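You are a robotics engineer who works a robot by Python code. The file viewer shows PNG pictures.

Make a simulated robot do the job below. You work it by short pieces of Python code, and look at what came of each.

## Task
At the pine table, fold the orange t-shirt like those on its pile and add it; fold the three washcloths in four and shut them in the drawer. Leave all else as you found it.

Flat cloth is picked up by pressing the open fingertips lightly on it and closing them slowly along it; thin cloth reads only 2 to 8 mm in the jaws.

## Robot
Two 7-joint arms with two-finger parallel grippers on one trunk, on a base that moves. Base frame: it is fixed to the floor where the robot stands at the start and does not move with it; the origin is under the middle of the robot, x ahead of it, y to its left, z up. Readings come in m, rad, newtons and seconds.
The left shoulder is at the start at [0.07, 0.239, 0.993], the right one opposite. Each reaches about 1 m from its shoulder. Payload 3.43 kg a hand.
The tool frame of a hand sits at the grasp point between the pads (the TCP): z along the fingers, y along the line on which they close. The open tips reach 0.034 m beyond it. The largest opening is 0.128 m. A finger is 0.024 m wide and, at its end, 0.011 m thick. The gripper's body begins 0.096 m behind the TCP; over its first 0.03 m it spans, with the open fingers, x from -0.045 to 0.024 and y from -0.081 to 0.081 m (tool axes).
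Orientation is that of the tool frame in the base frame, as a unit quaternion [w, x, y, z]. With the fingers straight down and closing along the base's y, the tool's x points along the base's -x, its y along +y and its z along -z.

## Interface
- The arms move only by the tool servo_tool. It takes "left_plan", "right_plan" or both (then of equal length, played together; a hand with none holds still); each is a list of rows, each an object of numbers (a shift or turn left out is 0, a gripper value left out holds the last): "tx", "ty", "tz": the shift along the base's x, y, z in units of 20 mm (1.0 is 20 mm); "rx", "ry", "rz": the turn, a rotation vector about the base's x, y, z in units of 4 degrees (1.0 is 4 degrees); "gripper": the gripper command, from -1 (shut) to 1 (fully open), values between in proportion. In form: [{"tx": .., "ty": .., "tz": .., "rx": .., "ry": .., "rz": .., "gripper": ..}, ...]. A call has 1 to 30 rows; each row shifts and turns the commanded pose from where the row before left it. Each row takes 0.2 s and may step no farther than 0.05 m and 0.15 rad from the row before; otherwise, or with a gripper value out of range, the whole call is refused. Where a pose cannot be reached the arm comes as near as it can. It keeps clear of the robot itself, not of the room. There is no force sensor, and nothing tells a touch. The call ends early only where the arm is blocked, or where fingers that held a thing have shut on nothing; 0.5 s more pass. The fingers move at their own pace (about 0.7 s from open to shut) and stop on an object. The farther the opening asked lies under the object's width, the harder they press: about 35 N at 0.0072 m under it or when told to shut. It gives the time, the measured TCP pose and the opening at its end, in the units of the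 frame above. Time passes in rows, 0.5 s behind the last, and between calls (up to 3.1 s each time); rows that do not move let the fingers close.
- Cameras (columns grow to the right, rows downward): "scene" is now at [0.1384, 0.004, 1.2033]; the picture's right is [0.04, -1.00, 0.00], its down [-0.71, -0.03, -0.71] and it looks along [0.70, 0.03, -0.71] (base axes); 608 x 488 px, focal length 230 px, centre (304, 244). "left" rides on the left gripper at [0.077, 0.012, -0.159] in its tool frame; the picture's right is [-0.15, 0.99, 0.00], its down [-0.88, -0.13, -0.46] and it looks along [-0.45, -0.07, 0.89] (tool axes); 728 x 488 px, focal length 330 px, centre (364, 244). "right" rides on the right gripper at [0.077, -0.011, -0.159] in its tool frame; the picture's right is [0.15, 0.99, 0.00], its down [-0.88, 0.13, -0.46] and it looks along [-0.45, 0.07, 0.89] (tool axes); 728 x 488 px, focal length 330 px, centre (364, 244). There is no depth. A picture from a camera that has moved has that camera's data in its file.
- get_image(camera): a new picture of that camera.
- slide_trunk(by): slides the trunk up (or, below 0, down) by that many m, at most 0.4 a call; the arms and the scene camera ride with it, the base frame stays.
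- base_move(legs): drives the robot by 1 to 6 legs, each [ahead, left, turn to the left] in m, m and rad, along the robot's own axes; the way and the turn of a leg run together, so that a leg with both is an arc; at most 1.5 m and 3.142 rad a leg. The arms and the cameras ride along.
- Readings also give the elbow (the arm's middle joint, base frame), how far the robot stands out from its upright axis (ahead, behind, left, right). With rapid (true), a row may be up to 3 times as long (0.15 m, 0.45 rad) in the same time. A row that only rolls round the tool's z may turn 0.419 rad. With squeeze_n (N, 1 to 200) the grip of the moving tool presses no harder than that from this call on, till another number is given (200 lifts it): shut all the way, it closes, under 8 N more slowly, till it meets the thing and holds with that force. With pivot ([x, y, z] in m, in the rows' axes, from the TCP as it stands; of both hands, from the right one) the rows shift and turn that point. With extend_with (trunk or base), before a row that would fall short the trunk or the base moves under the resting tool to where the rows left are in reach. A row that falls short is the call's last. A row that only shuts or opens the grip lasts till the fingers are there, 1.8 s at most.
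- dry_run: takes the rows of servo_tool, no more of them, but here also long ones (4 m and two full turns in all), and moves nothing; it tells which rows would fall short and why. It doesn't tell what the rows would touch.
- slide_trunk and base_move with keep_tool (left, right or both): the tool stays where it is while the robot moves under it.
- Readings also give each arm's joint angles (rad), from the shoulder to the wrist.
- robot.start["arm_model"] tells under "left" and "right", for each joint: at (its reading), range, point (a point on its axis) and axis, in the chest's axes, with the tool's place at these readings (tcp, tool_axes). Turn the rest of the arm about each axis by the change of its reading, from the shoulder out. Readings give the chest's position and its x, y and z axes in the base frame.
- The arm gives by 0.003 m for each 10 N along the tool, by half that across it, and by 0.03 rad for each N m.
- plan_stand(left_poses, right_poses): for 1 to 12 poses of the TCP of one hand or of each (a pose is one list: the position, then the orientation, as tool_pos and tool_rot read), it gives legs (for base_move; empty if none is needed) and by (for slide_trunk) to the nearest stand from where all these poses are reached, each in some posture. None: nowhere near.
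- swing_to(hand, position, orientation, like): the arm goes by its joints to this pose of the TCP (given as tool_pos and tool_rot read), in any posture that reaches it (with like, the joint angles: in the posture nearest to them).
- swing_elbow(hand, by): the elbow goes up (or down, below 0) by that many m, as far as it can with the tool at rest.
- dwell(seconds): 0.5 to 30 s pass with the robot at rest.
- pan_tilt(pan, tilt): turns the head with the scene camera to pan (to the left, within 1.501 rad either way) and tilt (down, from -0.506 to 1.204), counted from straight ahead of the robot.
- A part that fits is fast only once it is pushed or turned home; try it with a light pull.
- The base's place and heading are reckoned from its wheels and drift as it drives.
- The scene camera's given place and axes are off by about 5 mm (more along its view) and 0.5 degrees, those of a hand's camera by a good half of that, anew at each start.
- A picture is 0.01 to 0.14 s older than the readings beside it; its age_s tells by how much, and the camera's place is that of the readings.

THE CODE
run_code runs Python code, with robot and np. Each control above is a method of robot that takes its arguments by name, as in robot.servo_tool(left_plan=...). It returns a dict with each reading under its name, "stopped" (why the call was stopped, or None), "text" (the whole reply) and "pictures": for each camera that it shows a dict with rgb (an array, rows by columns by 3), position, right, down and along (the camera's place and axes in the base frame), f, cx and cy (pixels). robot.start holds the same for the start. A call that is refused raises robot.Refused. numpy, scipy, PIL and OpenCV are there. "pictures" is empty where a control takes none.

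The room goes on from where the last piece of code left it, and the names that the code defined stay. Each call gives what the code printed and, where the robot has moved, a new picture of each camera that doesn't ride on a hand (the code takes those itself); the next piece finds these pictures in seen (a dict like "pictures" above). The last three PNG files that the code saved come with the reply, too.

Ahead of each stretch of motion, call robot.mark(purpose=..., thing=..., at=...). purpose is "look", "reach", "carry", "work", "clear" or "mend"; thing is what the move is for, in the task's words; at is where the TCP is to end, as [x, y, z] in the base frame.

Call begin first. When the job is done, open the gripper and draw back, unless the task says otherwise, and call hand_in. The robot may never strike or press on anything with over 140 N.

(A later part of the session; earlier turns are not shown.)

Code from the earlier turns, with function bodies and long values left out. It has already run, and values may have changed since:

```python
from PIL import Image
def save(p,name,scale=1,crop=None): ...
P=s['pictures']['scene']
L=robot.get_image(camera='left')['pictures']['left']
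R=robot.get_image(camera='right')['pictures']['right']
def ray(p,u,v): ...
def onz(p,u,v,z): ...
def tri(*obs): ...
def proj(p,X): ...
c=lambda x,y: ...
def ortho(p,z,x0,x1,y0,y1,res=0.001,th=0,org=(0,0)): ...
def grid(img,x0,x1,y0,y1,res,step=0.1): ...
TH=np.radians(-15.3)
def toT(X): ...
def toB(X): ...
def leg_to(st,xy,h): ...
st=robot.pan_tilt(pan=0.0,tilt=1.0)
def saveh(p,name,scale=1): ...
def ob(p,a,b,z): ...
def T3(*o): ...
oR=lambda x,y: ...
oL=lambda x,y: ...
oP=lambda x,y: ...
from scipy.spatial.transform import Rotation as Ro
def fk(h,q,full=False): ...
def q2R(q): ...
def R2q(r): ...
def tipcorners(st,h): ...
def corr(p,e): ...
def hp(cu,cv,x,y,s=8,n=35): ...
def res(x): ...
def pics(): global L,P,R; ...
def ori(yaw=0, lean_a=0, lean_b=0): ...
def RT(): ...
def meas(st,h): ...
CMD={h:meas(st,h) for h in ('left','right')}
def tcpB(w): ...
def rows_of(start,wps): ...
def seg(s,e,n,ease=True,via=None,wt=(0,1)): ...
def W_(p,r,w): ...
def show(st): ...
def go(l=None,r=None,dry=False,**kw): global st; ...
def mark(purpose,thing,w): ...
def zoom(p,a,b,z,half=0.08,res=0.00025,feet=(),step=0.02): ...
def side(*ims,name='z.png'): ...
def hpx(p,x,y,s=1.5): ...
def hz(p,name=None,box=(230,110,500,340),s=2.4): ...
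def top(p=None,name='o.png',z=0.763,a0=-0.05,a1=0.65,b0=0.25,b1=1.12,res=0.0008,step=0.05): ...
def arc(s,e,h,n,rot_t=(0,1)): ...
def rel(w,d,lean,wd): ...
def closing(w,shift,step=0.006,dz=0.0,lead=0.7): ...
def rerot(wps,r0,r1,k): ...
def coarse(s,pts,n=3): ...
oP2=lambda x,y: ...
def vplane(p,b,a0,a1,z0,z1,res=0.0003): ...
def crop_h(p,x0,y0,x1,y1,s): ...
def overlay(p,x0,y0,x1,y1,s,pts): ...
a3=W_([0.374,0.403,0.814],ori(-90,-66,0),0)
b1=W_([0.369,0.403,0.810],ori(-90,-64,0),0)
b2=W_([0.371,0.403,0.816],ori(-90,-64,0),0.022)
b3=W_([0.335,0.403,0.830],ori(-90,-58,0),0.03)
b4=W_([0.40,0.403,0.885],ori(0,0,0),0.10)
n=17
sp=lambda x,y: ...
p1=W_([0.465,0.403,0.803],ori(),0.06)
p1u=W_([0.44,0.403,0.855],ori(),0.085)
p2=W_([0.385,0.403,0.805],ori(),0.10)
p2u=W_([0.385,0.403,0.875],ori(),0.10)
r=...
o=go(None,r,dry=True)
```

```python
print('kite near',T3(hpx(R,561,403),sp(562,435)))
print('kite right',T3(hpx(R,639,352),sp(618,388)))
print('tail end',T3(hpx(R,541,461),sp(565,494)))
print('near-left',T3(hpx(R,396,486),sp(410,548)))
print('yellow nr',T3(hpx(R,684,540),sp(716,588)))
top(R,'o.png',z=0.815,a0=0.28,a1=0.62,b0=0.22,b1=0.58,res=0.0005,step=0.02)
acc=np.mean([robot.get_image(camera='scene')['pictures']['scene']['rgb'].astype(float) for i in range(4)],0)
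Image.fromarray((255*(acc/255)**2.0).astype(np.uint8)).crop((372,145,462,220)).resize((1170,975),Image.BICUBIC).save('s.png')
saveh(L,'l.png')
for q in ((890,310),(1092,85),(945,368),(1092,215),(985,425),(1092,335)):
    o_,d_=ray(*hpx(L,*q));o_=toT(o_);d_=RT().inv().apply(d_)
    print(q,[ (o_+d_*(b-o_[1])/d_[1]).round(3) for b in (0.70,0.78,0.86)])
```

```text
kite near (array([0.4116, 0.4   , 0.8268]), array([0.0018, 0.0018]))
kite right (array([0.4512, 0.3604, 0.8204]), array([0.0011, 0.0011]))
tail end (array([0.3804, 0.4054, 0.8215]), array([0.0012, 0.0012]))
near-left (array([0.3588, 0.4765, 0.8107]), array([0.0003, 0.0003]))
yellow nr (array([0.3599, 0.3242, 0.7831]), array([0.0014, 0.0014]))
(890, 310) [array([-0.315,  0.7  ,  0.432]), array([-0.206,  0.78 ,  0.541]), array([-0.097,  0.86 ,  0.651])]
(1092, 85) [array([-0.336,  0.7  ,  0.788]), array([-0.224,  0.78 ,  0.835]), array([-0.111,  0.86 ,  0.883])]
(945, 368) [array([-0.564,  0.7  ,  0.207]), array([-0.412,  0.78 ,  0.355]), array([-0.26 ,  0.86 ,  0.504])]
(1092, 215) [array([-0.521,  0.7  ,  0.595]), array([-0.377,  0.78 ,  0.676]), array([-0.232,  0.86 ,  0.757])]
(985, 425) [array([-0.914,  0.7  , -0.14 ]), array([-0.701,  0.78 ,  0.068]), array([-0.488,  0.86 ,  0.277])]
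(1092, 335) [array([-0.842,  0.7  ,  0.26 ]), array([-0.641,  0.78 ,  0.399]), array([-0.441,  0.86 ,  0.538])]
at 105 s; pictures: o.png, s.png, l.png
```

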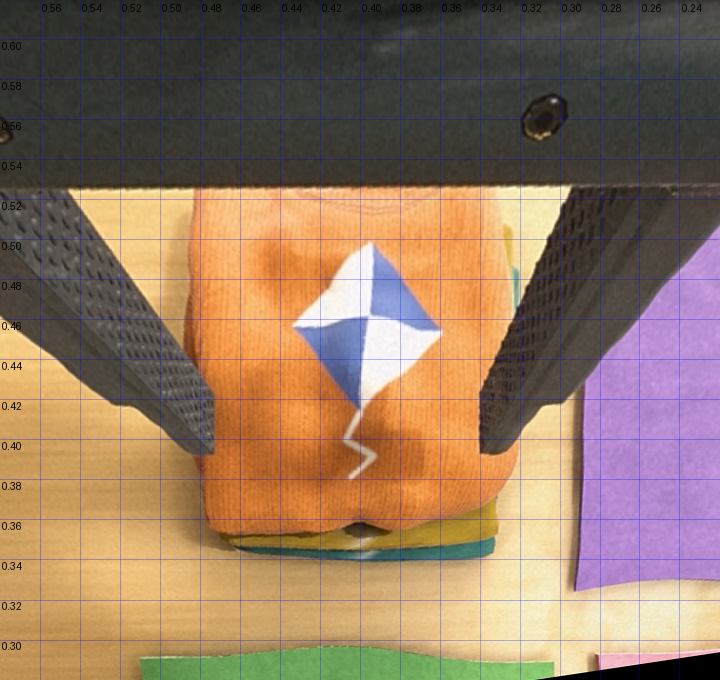

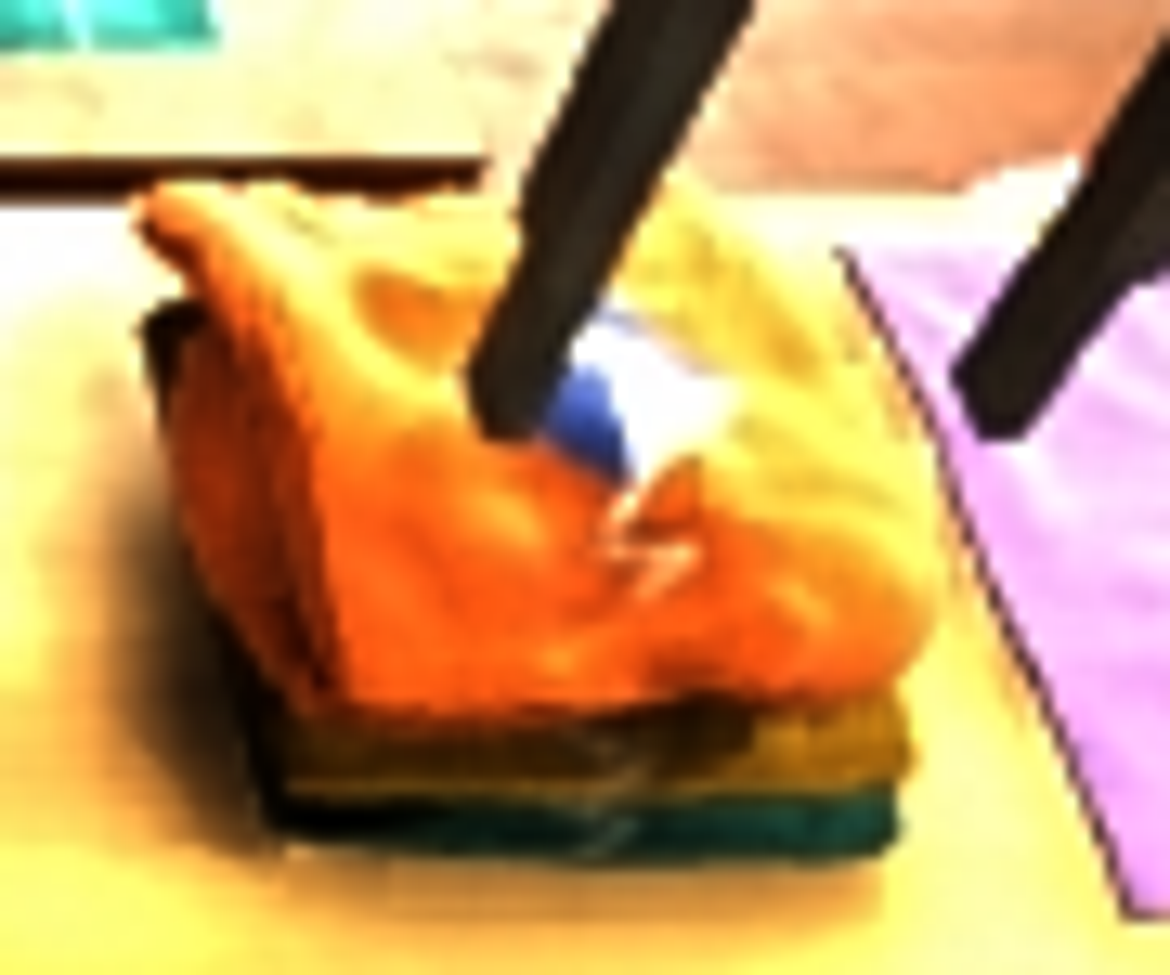

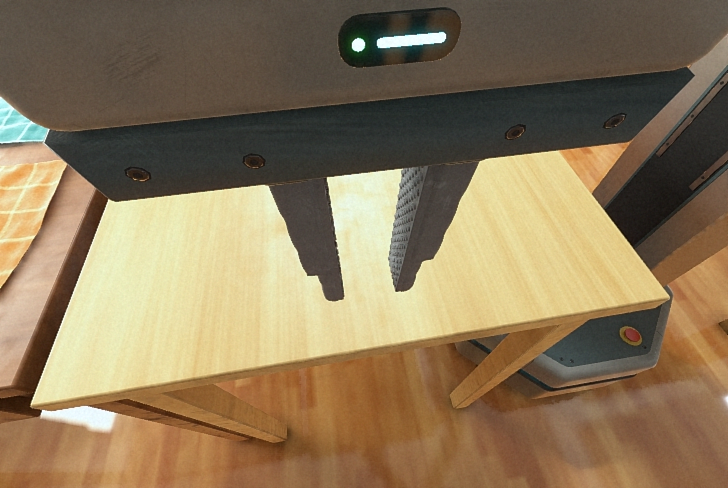

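```python
lk=W_([0.49,0.60,0.825],ori(-90,0,45),0.10)
l=seg(CMD['left'],lk,17,via=[[0.40,0.80,0.88]])
o=go(l,None,dry=True)
if 'every row' in o['text']:
    mark('look','orange t-shirt',lk);go(l,None)
    pics();saveh(L,'l.png',1.5);crop_h(L,240,160,500,360,5).save('z.png')
```

```text
every row is in reach
left tip [0.49   0.5997 0.8264] err [-0.  -0.3  1.4] rot err [-0.1 -0.  -0. ] w 0.1002 elbow [0.22 1.   1.06] q [1.377, 0.026, -1.522, 0.785, 2.07, -0.972, -1.059]
right tip [0.3844 0.4029 0.8751] err [-0.6 -0.1  0.1] rot err [ 0.  -0.3  0.1] w 0.1001 elbow [0.09 0.23 1.08] q [1.306, 0.869, -1.133, 1.564, 1.388, -1.794, 0.639]
stopped: None t 109.9
at 110 s; pictures: scene, l.png, z.png
```

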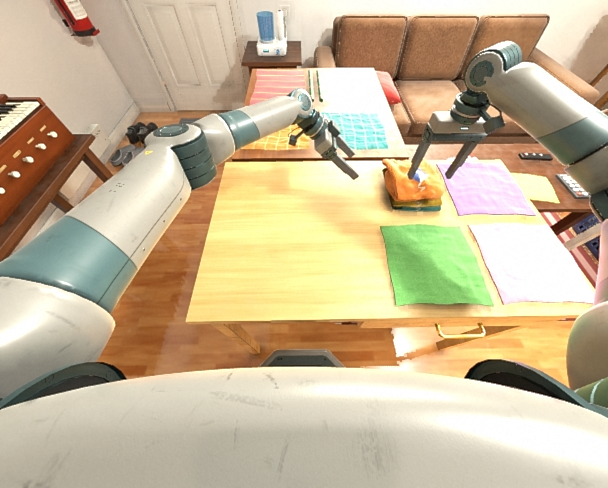

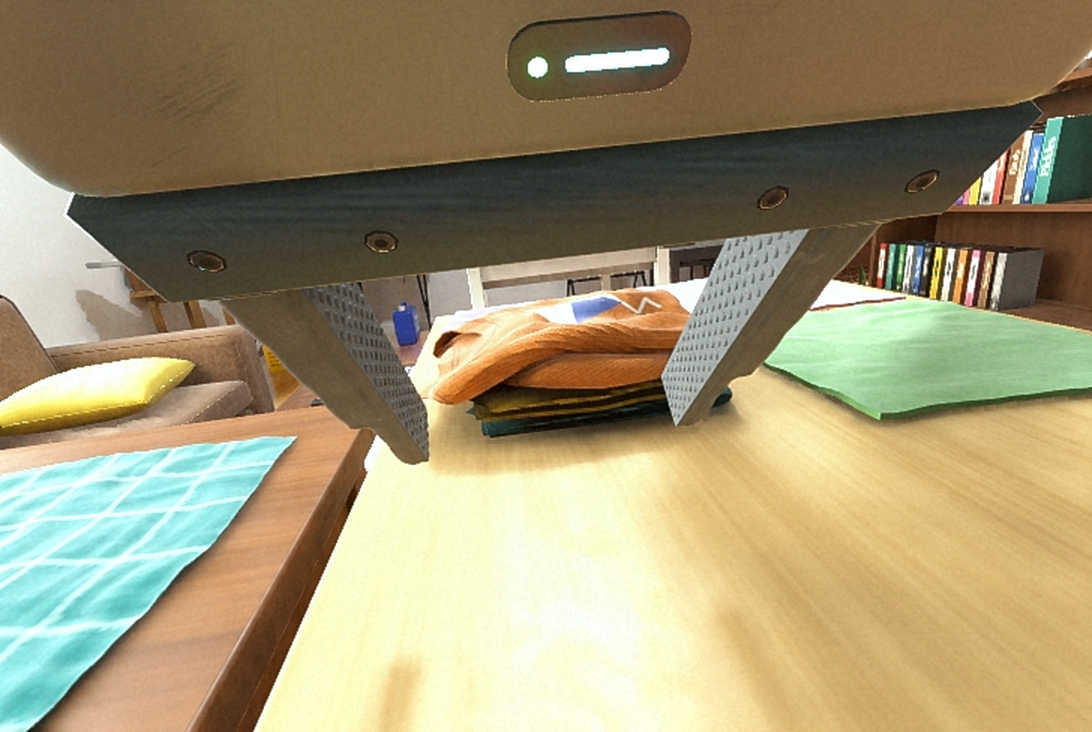

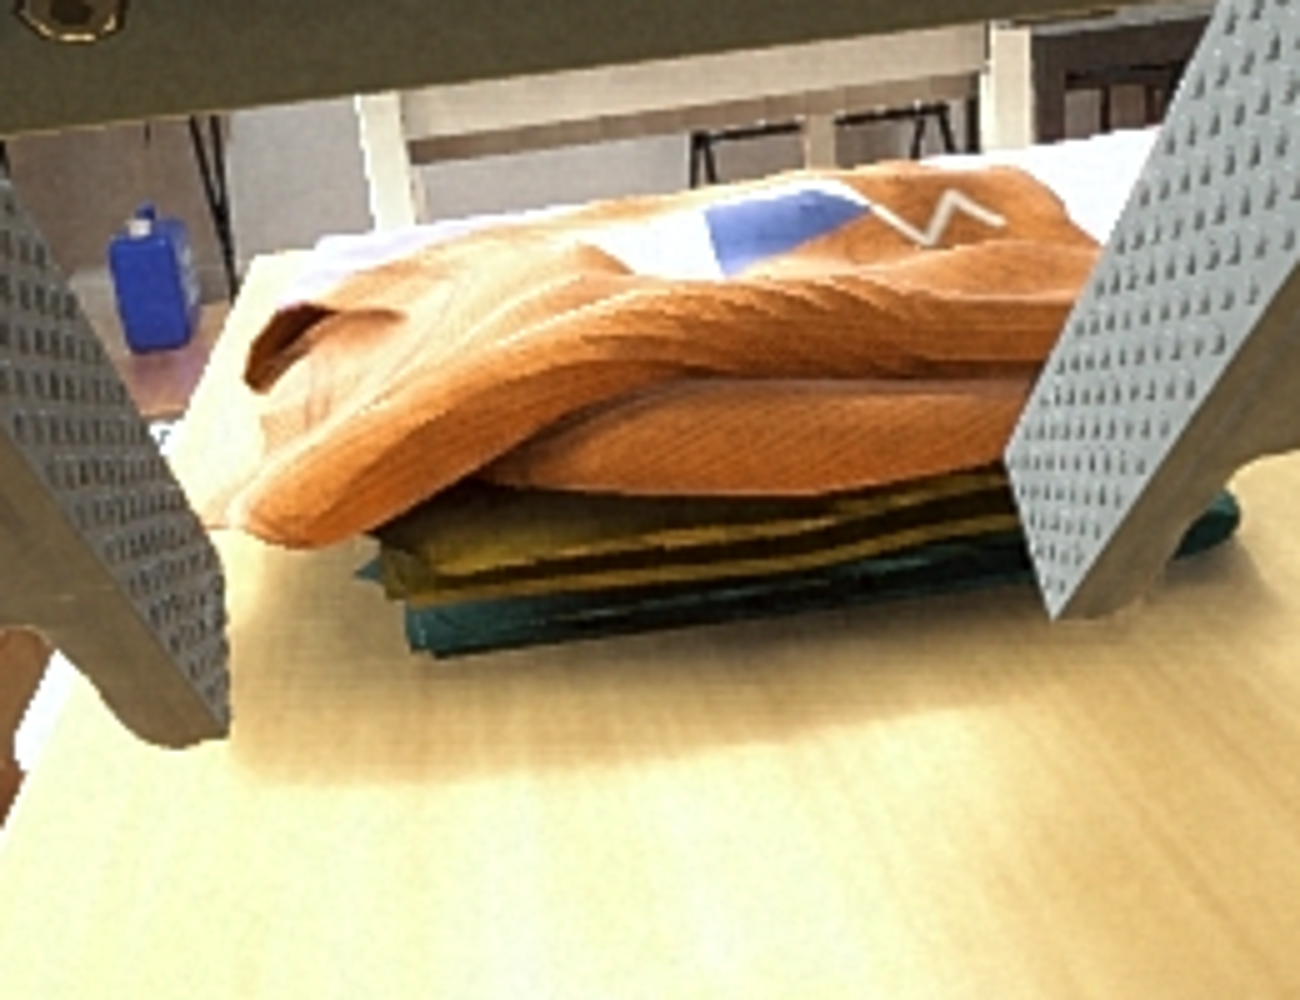

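```python
def rob(st): 
    x,y,h=st['robot x, y, heading'];return toT([x,y]),h-TH
def before(w,p1,h1):
    # pose to take now so that it is w once the robot stands at p1,h1 (table axes)
    p0,h0=rob(st);Rz=Ro.from_euler('z',h0-h1)
    return (np.r_[p0,0]+Rz.apply(w[0]-np.r_[p1,0]),Rz*w[1],w[2])
def resync(fn):
    global st
    e={h:(meas(st,h)[0]-CMD[h][0]) for h in CMD}
    st=fn()
    if st['stopped']: print(st['text'])
    for h in CMD:
        m=meas(st,h);CMD[h]=(m[0]-np.clip(e[h],-0.0012,0.0012),m[1],CMD[h][2])
    print('robot',rob(st)[0],np.degrees(rob(st)[1]));show(st)
SA=np.array([-0.20,0.32]);HA=np.radians(-5)
tl=before(W_([0.535,0.245,0.885],ori(-90,-6,8),0.028),SA,HA);tr_=before(W_([0.535,0.03,0.885],ori(90,-6,-8),0.028),SA,HA)
print(tl[0],tr_[0])
l=seg(CMD['left'],tl,15,via=[[0.47,0.68,0.87]]);r=seg(CMD['right'],tr_,15)
o=go(l,r,dry=True)
if 'every row' in o['text']:
    mark('reach','lilac washcloth',W_([0.535,0.03,0.885],ori(90,-6,-8),0.028));go(l,r)
    resync(lambda: robot.base_move(legs=[leg_to(st,toB(SA),TH+HA)]))
    pics();saveh(L,'l.png',1.5);saveh(R,'r.png',1.5);top(z=0.763,a0=-0.05,a1=0.65,b0=-0.1,b1=0.7)
```

```text
[0.4666 0.769  0.885 ] [0.4858 0.5549 0.885 ]
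every row is in reach
left tip [0.4666 0.769  0.8867] err [-0.  -0.   1.7] rot err [-0.1 -0.2  0. ] w 0.0283 elbow [0.22 1.07 1.21] q [1.751, 0.18, -1.868, 1.229, 1.794, -1.208, -0.48]
right tip [0.4853 0.5548 0.8855] err [-0.4 -0.1  0.5] rot err [-0.1  0.  -0.2] w 0.0281 elbow [0.18 0.34 1.09] q [1.395, 0.565, -1.194, 1.281, 1.398, -1.627, -0.984]
stopped: None t 113.4
robot [-0.1962  0.3205] -4.237860813961071
left tip [0.5374 0.2512 0.8866] err [-0.  -0.   1.2] rot err [0. 0. 0.] w 0.0283 elbow [0.32 0.57 1.21] q [1.749, 0.178, -1.868, 1.227, 1.796, -1.208, -0.48]
right tip [0.5392 0.0364 0.8853] err [-0.4 -0.1  0.5] rot err [0. 0. 0.] w 0.0281 elbow [ 0.21 -0.16  1.09] q [1.393, 0.567, -1.194, 1.283, 1.398, -1.627, -0.983]
stopped: None t 116.7
at 117 s; pictures: scene, l.png, r.png, o.png
```

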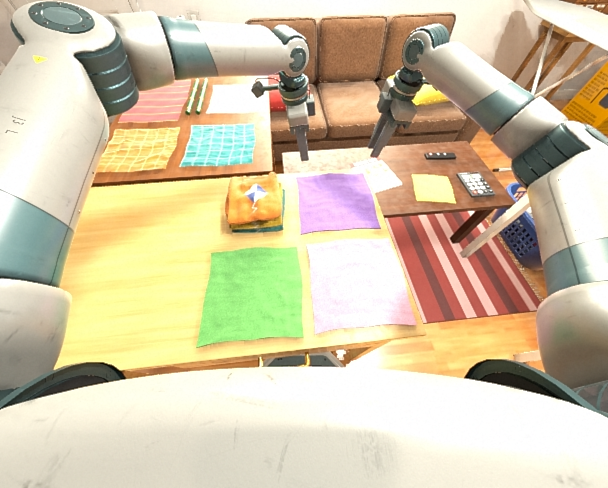

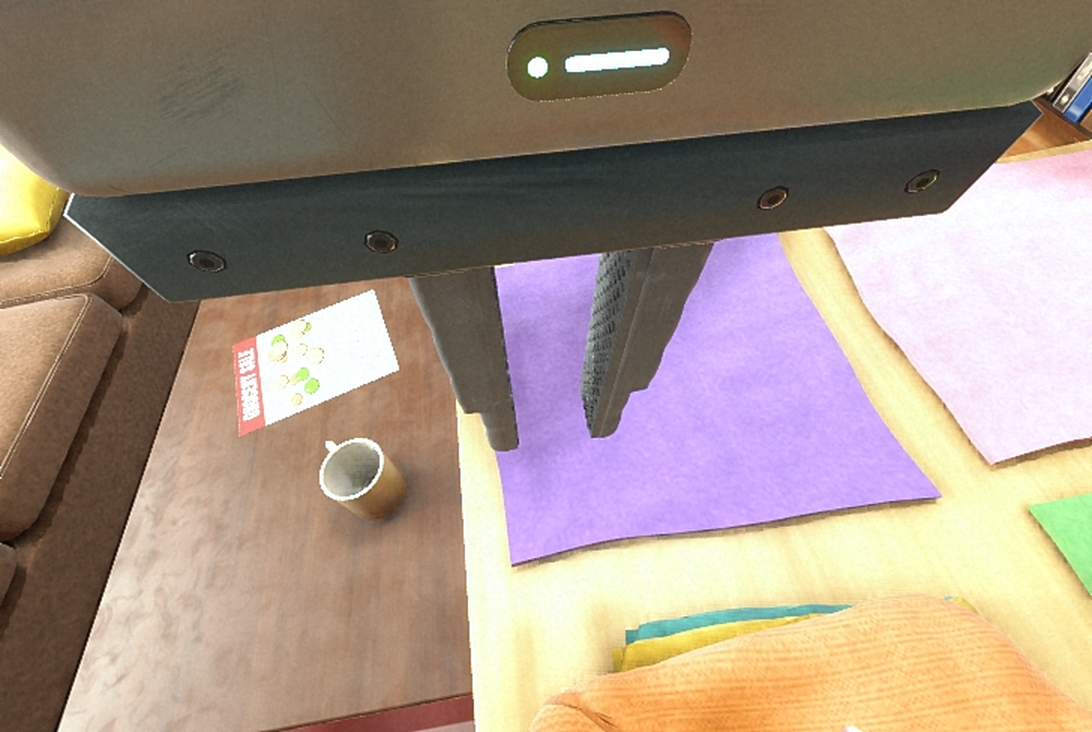

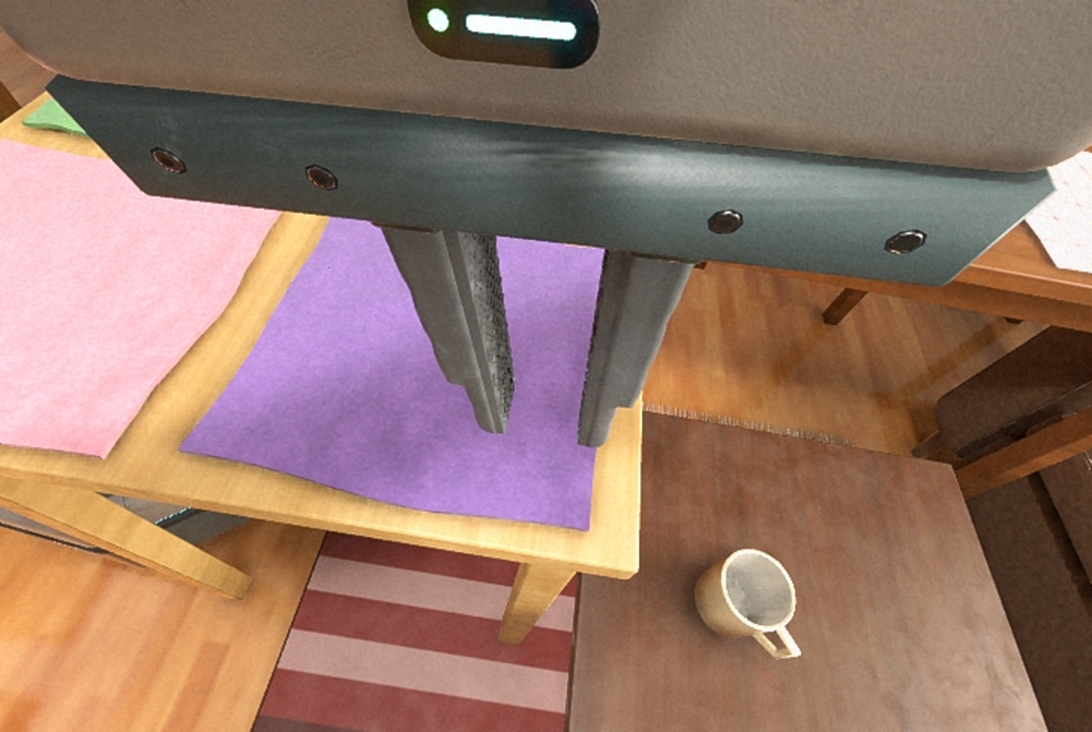

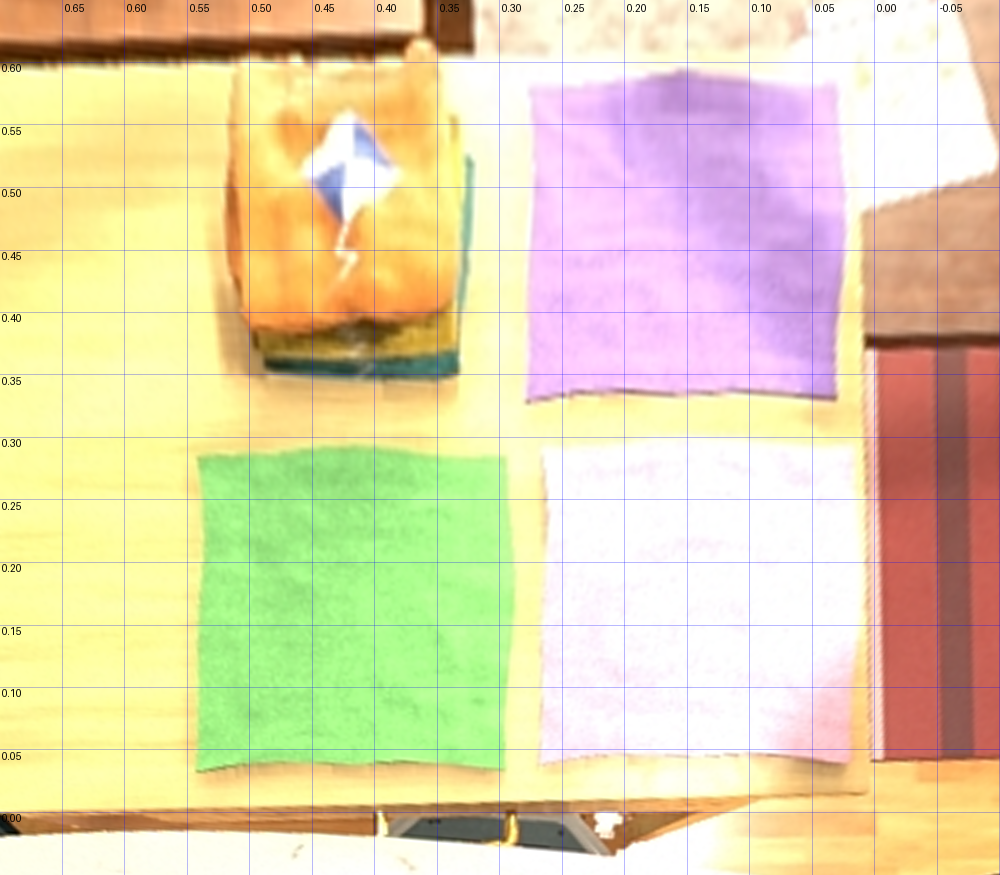

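```python
for n_,p,q in (('fl',L,(512,565)),('nl',L,(941,496)),('fr',R,(588,529)),('nr',R,(181,451))): print(n_,toT(onz(*hpx(p,*q),0.763)))
oP3=lambda x,y: ob(P,0.65-y*0.0008,0.7-x*0.0008,0.763)
print(T3(hpx(L,512,565),oP3(529,87)),T3(hpx(L,941,496),oP3(527,402)),T3(hpx(R,588,529),oP3(836,86)),T3(hpx(R,181,451),oP3(837,399)))
gl=W_([0.559,0.250,0.759],ori(-90,0,4),0.028);gr=W_([0.559,0.055,0.759],ori(90,0,-4),0.028)
side(zoom(L,0.54,0.22,0.763,feet=[gl]),zoom(R,0.54,0.08,0.763,feet=[gr]))
el=W_([0.36,0.25,0.778],ori(-90,-45,4),0);er=W_([0.36,0.055,0.778],ori(90,-45,-4),0)
go(coarse(CMD['left'],[gl])+arc(gl,el,0.075,12),coarse(CMD['right'],[gr])+arc(gr,er,0.075,12),dry=True)
```

```text
fl [0.5779 0.2776 0.763 ]
nl [0.3267 0.2787 0.763 ]
fr [0.5812 0.0306 0.763 ]
nr [0.3324 0.0321 0.763 ]
(array([0.5778, 0.2775, 0.7651]), array([0.0006, 0.0006])) (array([0.3275, 0.2787, 0.7642]), array([0.0003, 0.0003])) (array([0.5814, 0.0309, 0.7627]), array([0.0002, 0.0002])) (array([0.3316, 0.0312, 0.7626]), array([0.0011, 0.0011]))
every row is in reach
at 117 s; pictures: scene, z.png
```

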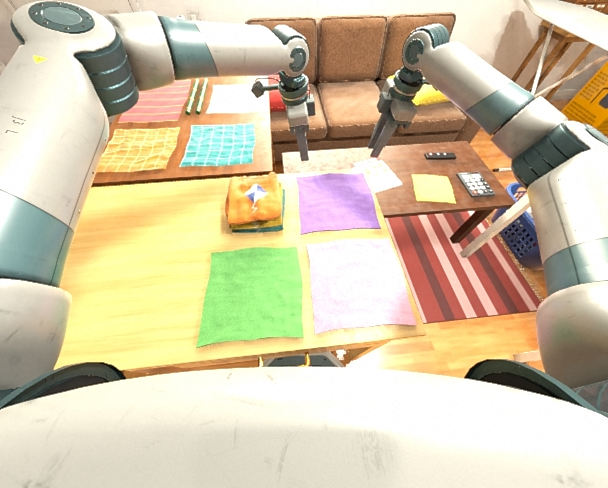

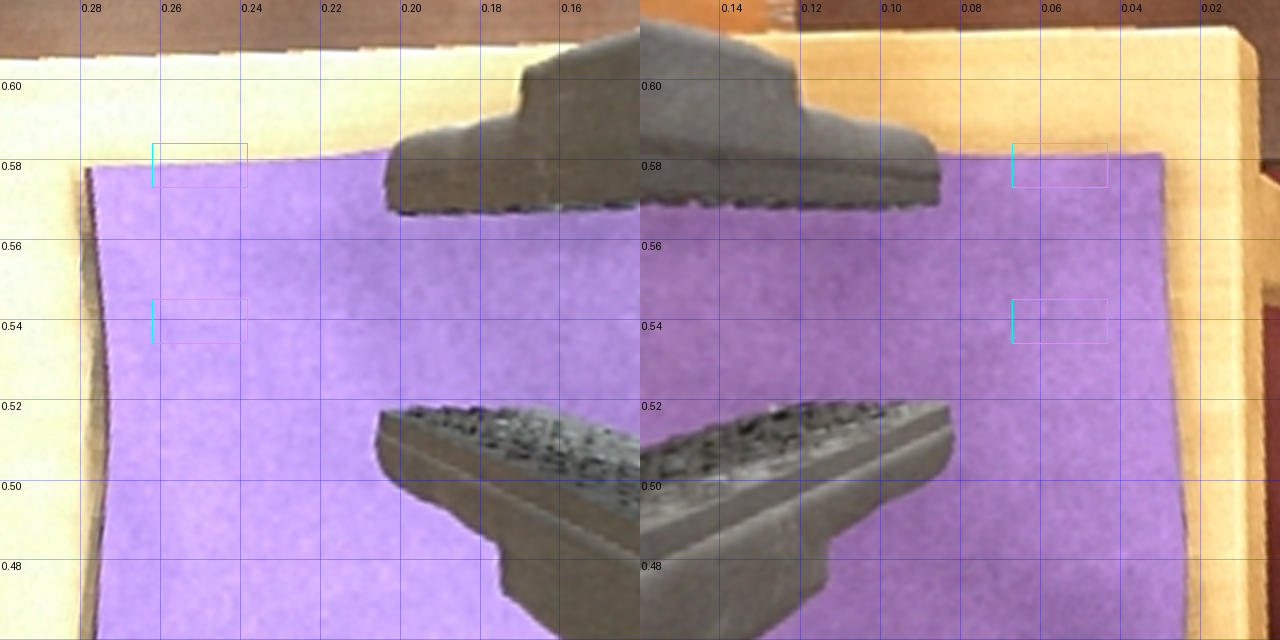

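```python
gl=W_([0.5565,0.244,0.7598],ori(-90,0,4),0.028);gr=W_([0.5595,0.065,0.7598],ori(90,0,-4),0.028)
def approach(s,g,n,h=0.04): 
    return rerot(seg(s,g,n,via=[g[0]+[0,0,max(h,0.6*(s[0][2]-g[0][2]))],g[0]+[0,0,h]],wt=(0,0.6)),s[1],g[1],max(1,int(n*0.75)))
l=approach(CMD['left'],gl,9)+[gl]+closing(gl,[-0.012,0,0],lead=0.85);r=approach(CMD['right'],gr,9)+[gr]+closing(gr,[-0.012,0,0],lead=0.85)
o=go(l,r,dry=True)
if 'every row' in o['text']:
    mark('reach','lilac washcloth',gr);go(l,r)
    pics();side(hz(L),hz(R));top(z=0.763,a0=0.25,a1=0.65,b0=-0.05,b1=0.35,res=0.0005,step=0.02)
```

```text
every row is in reach
left tip [0.5452 0.2447 0.7639] err [0.7 0.7 4.1] rot err [-0.1 -0.2  0.1] w 0.0 elbow [0.32 0.51 1.12] q [1.543, 0.033, -1.894, 0.904, 1.791, -1.239, -0.654]
right tip [0.5484 0.0669 0.764 ] err [0.9 1.9 4.2] rot err [ 0.1 -0.3  0.2] w 0.0083 elbow [ 0.24 -0.09  1.04] q [1.281, 0.407, -1.26, 1.052, 1.302, -1.559, -1.051]
stopped: None t 125.1
at 125 s; pictures: scene, z.png, o.png
```

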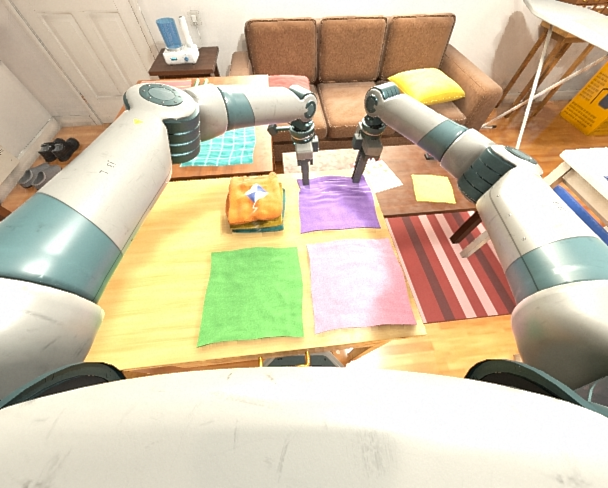

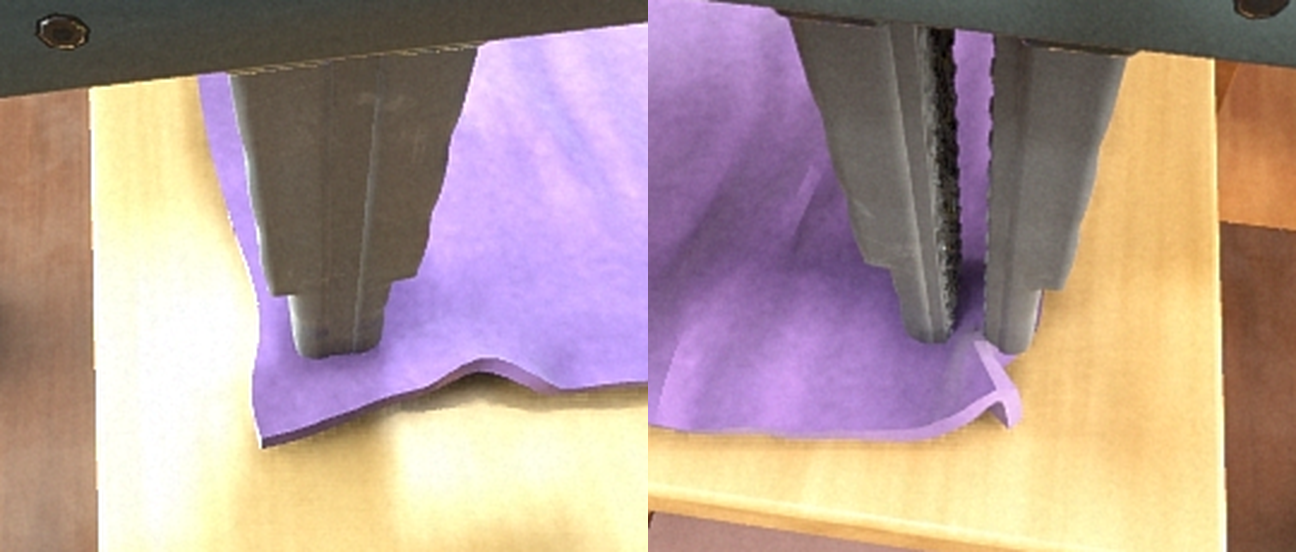

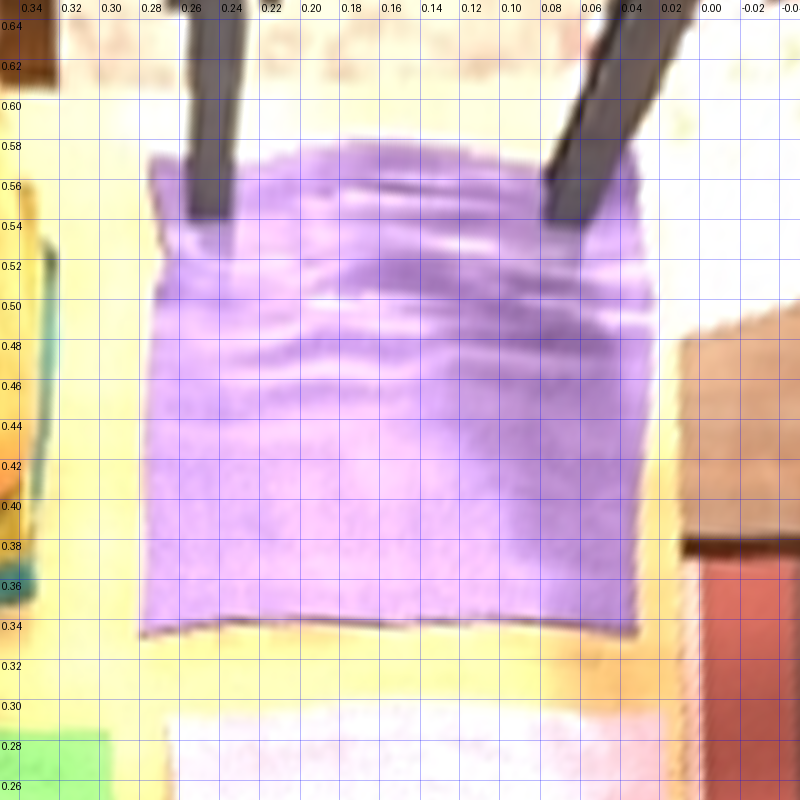

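```python
c0=CMD['left']
u1=W_(c0[0]+[0,0,0.017],c0[1],0.0)
gl=W_([0.540,0.244,0.7595],ori(-90,0,4),0.044)
u2=W_([0.540,0.244,0.780],gl[1],0.044)
l=seg(c0,u1,2)+seg(u1,u2,2,wt=(0,0.5))+seg(u2,gl,3)+[gl]+closing(gl,[-0.012,0,0],step=0.005,lead=0.4)
o=go(l,None,dry=True)
if 'every row' in o['text']:
    mark('mend','lilac washcloth',gl);go(l,None)
    pics();side(hz(L),hz(R));top(z=0.763,a0=0.25,a1=0.65,b0=-0.05,b1=0.35,res=0.0005,step=0.02)
```

```text
every row is in reach
left tip [0.5292 0.2448 0.7645] err [1.2 0.8 5. ] rot err [-0.  -0.5  0.1] w 0.0069 elbow [0.32 0.52 1.13] q [1.567, 0.065, -1.923, 1.012, 1.791, -1.206, -0.583]
right tip [0.5482 0.0667 0.764 ] err [0.7 1.7 4.2] rot err [ 0.  -0.2  0.2] w 0.0083 elbow [ 0.24 -0.09  1.04] q [1.292, 0.41, -1.285, 1.052, 1.323, -1.548, -1.049]
stopped: None t 128.8
at 129 s; pictures: scene, z.png, o.png
```

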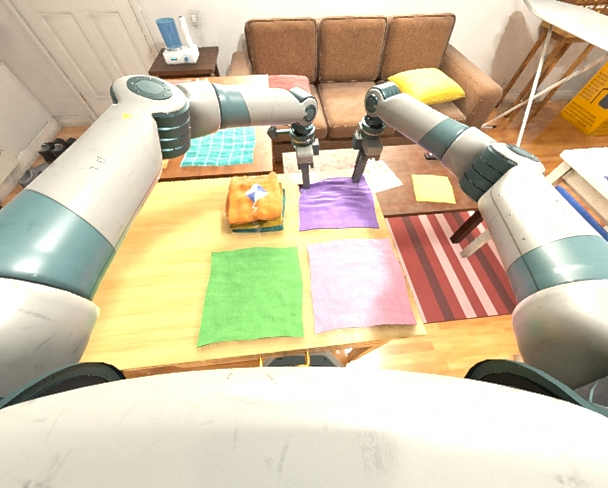

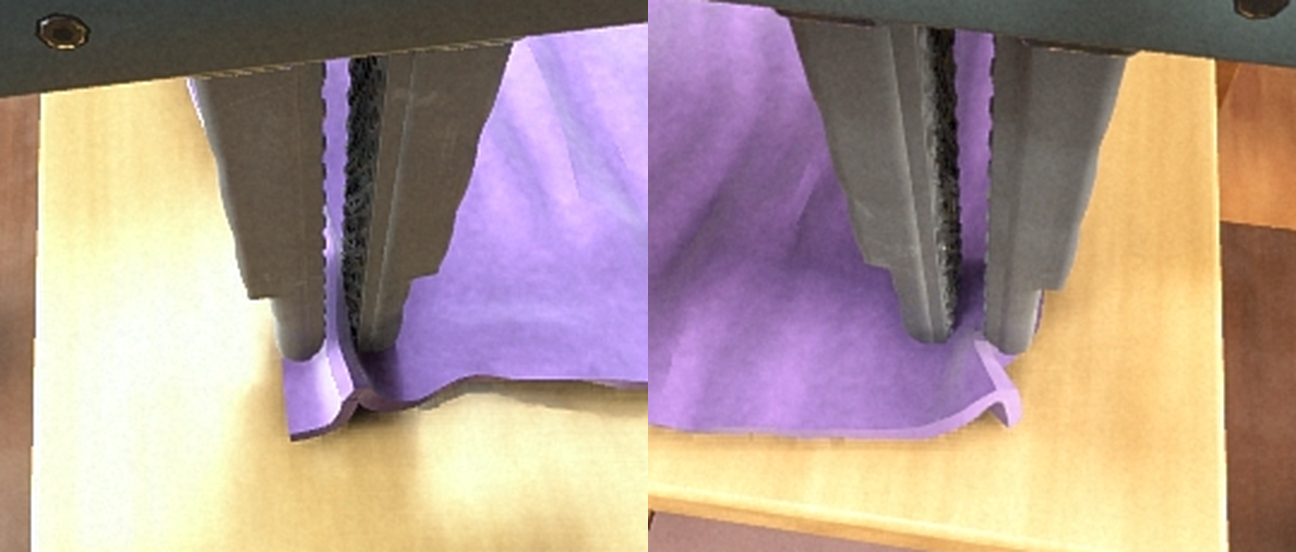

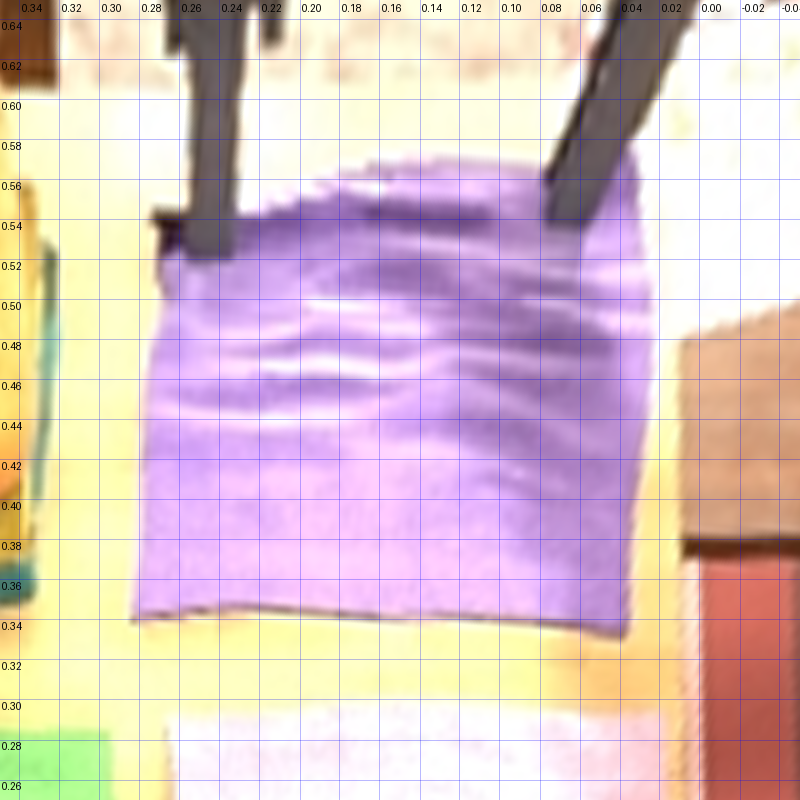

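```python
el=W_([0.388,0.251,0.781],ori(-90,-45,4),0);er=W_([0.360,0.069,0.781],ori(90,-45,-4),0)
l=arc(CMD['left'],el,0.058,17);r=arc(CMD['right'],er,0.066,17)
o=go(l,r,dry=True)
if 'every row' in o['text']:
    mark('work','lilac washcloth',er);go(l,r)
    pics();saveh(L,'l.png',1.5);saveh(R,'r.png',1.5);top(z=0.765,a0=0.25,a1=0.65,b0=-0.05,b1=0.35,res=0.0005,step=0.02)
```

```text
every row is in reach
left tip [0.3873 0.2513 0.7816] err [-0.7  0.3  0.6] rot err [-0.2  0.2 -0.2] w 0.0043 elbow [0.32 0.51 1.18] q [1.696, 0.035, -2.227, 2.091, 0.651, -1.435, 0.862]
right tip [0.3588 0.0708 0.7817] err [-1.2  1.8  0.7] rot err [0.  0.2 0.2] w 0.0031 elbow [ 0.05 -0.26  0.97] q [0.894, 0.935, -1.349, 2.386, 0.309, -1.365, -0.195]
stopped: None t 132.9
at 133 s; pictures: scene, l.png, r.png, o.png
```

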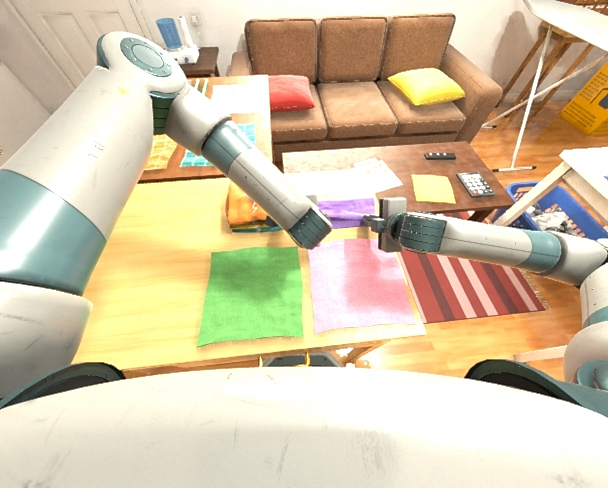

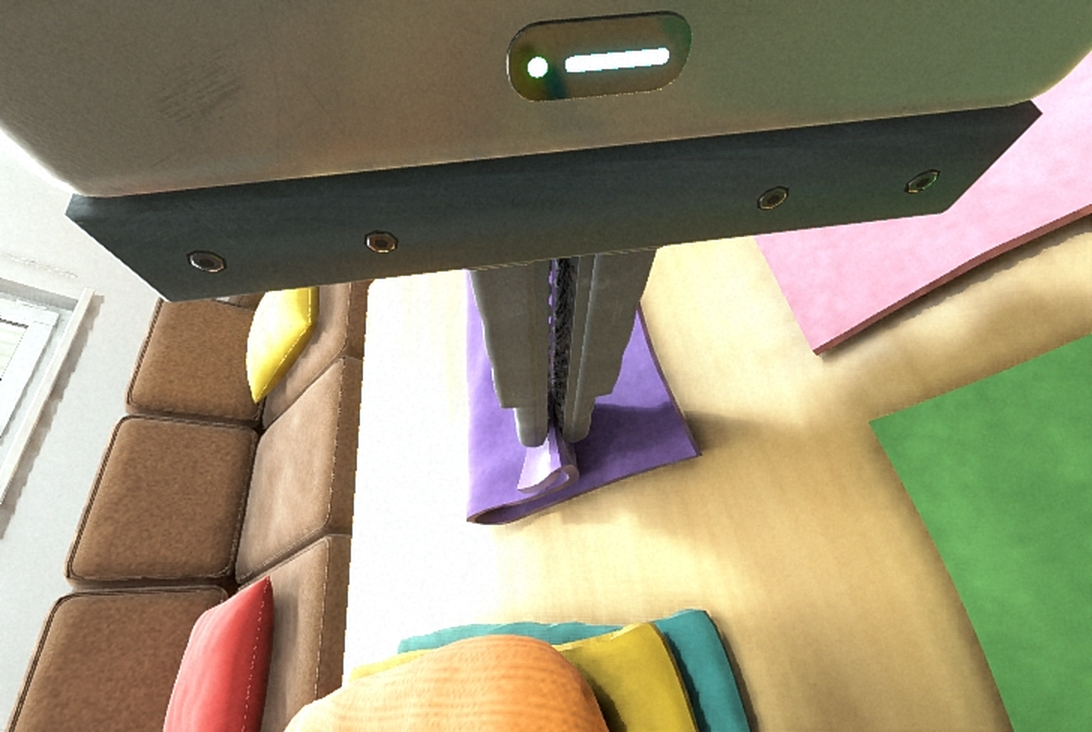

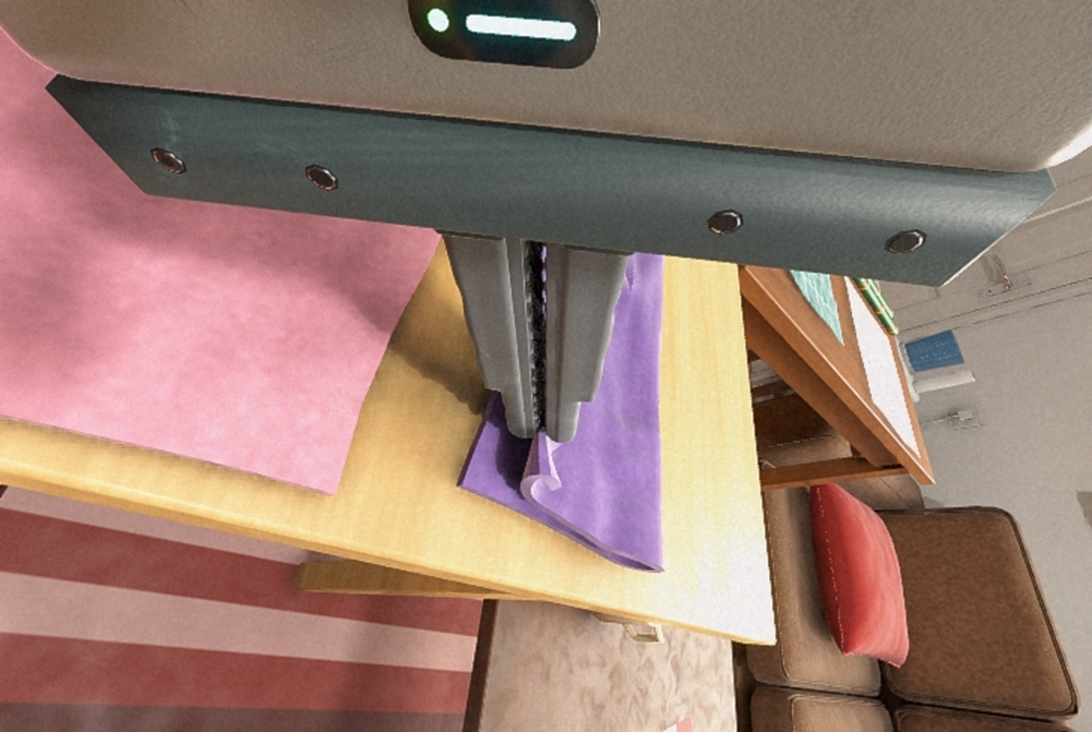

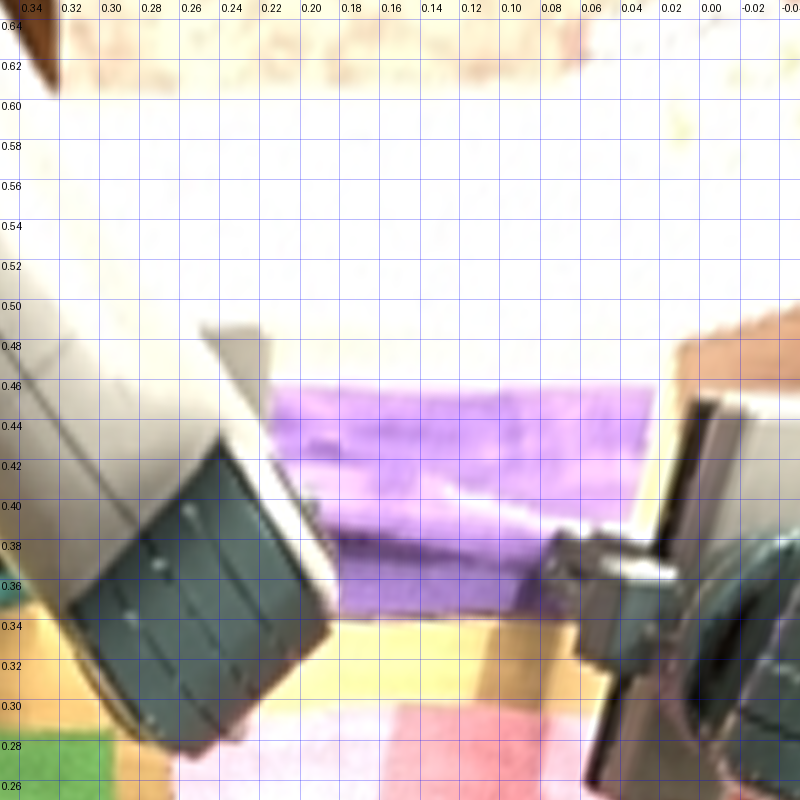

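```python
for n_,p,q,z in (('fold L',L,(468,520),0.765),('near L',L,(701,456),0.762),('fold R',R,(662,570),0.765),('near R',R,(458,486),0.762)): print(n_,toT(onz(*hpx(p,*q),z)))
side(vplane(L,0.28,0.32,0.48,0.745,0.82,0.00025),vplane(R,0.034,0.32,0.48,0.745,0.82,0.00025))
side(crop_h(L,300,260,480,370,4),crop_h(R,290,260,470,400,4),name='z2.png')
```

```text
fold L [0.4656 0.2728 0.765 ]
near L [0.3368 0.284  0.762 ]
fold R [0.4671 0.0308 0.765 ]
near R [0.3362 0.0351 0.762 ]
at 133 s; pictures: z.png, z2.png
```

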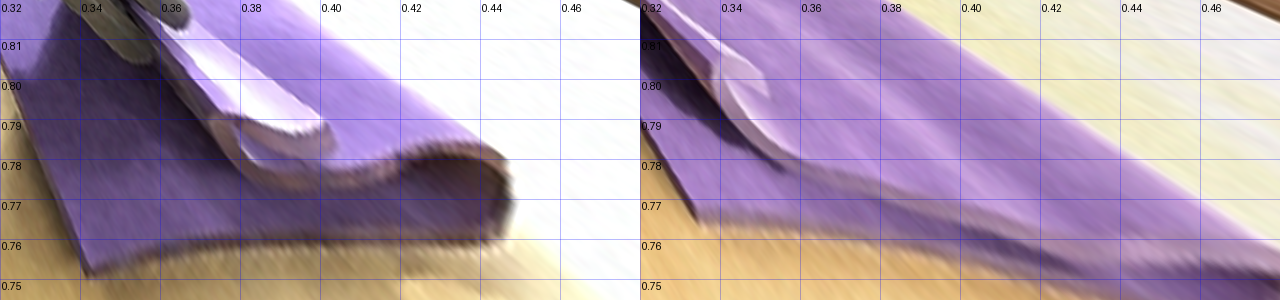

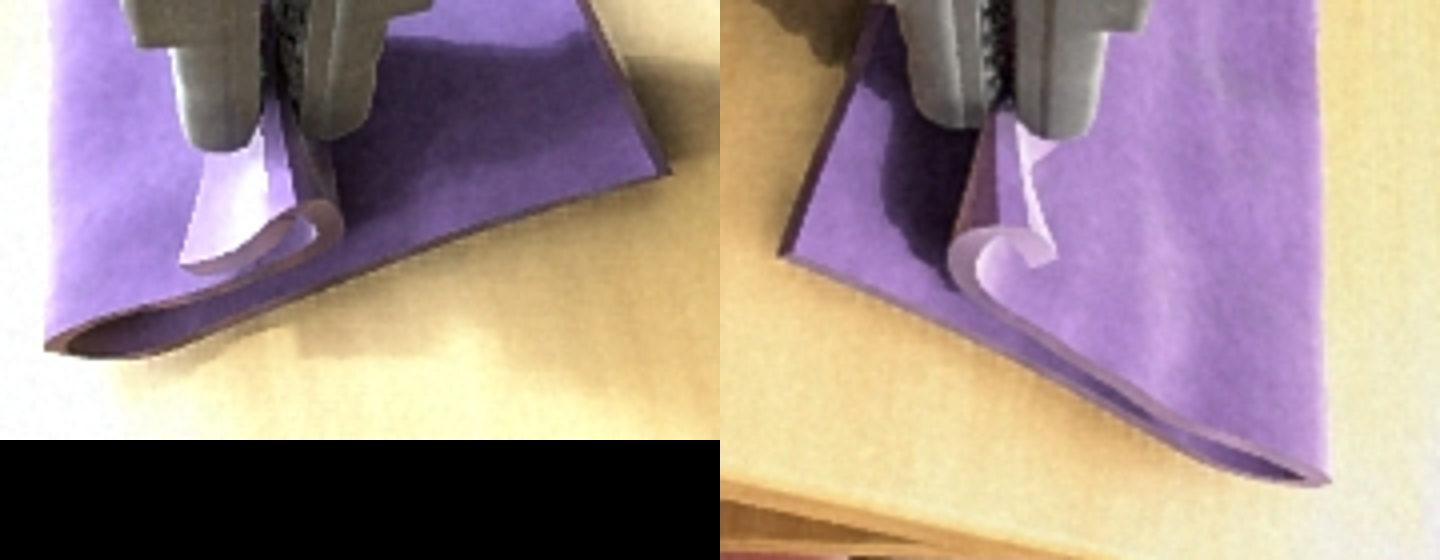

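```python
def release(e,yaw,d,lean0,side_lean,dist,zb=0.7715,w=0.03,up=0.045):
    # d: unit direction (table axes) in which the flap is laid; lean0: present lean toward d (deg)
    d=np.array(d,float);o=lambda ph: ori(yaw,ph*d[0]+side_lean[0],ph*d[1]+side_lean[1])
    zz=lambda ph: zb+(w/2+0.008)*np.sin(np.radians(ph))
    out=[]
    for k,(s,ph) in enumerate(((-0.003,lean0-6),(-0.004,lean0-13),(-0.002,max(lean0-21,0)),(0.003,max(lean0-29,0)),(0.010,max(lean0-36,0)),(0.019,max(lean0-42,0)))):
        out.append((np.r_[e[0][:2]+s*d[:2],zz(ph)],o(ph),w*(0.6 if k==0 else 1)))
    e2=(np.r_[e[0][:2]+dist*d[:2],zb],o(0),w)
    out+=seg(out[-1],e2,5,ease=False)
    e3=(e2[0]+0.012*d+[0,0,up],o(0),w)
    return out+seg(e2,e3,3)
l=release(el,-90,[-1,0,0],45,(0,4),0.072);r=release(er,90,[-1,0,0],45,(0,-4),0.048)
o=go(l,r,dry=True)
if 'every row' in o['text']:
    mark('clear','lilac washcloth',r[-1]);go(l,r)
    pics();saveh(L,'l.png',1.5);saveh(R,'r.png',1.5);top(z=0.765,a0=0.25,a1=0.65,b0=-0.05,b1=0.35,res=0.0005,step=0.02)
```

```text
every row is in reach
left tip [0.3037 0.2514 0.8168] err [-0.3  0.4  0.3] rot err [0.3 0.2 0.2] w 0.0297 elbow [0.31 0.58 1.23] q [1.803, 0.199, -2.004, 1.913, 1.656, -1.07, 0.157]
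right tip [0.2991 0.0693 0.8172] err [-0.9  0.3  0.7] rot err [ 0.2  0.1 -0.1] w 0.0295 elbow [ 0.13 -0.24  1.04] q [1.216, 0.831, -1.265, 2.103, 1.414, -1.656, -0.421]
stopped: None t 137.0
at 137 s; pictures: scene, l.png, r.png, o.png
```

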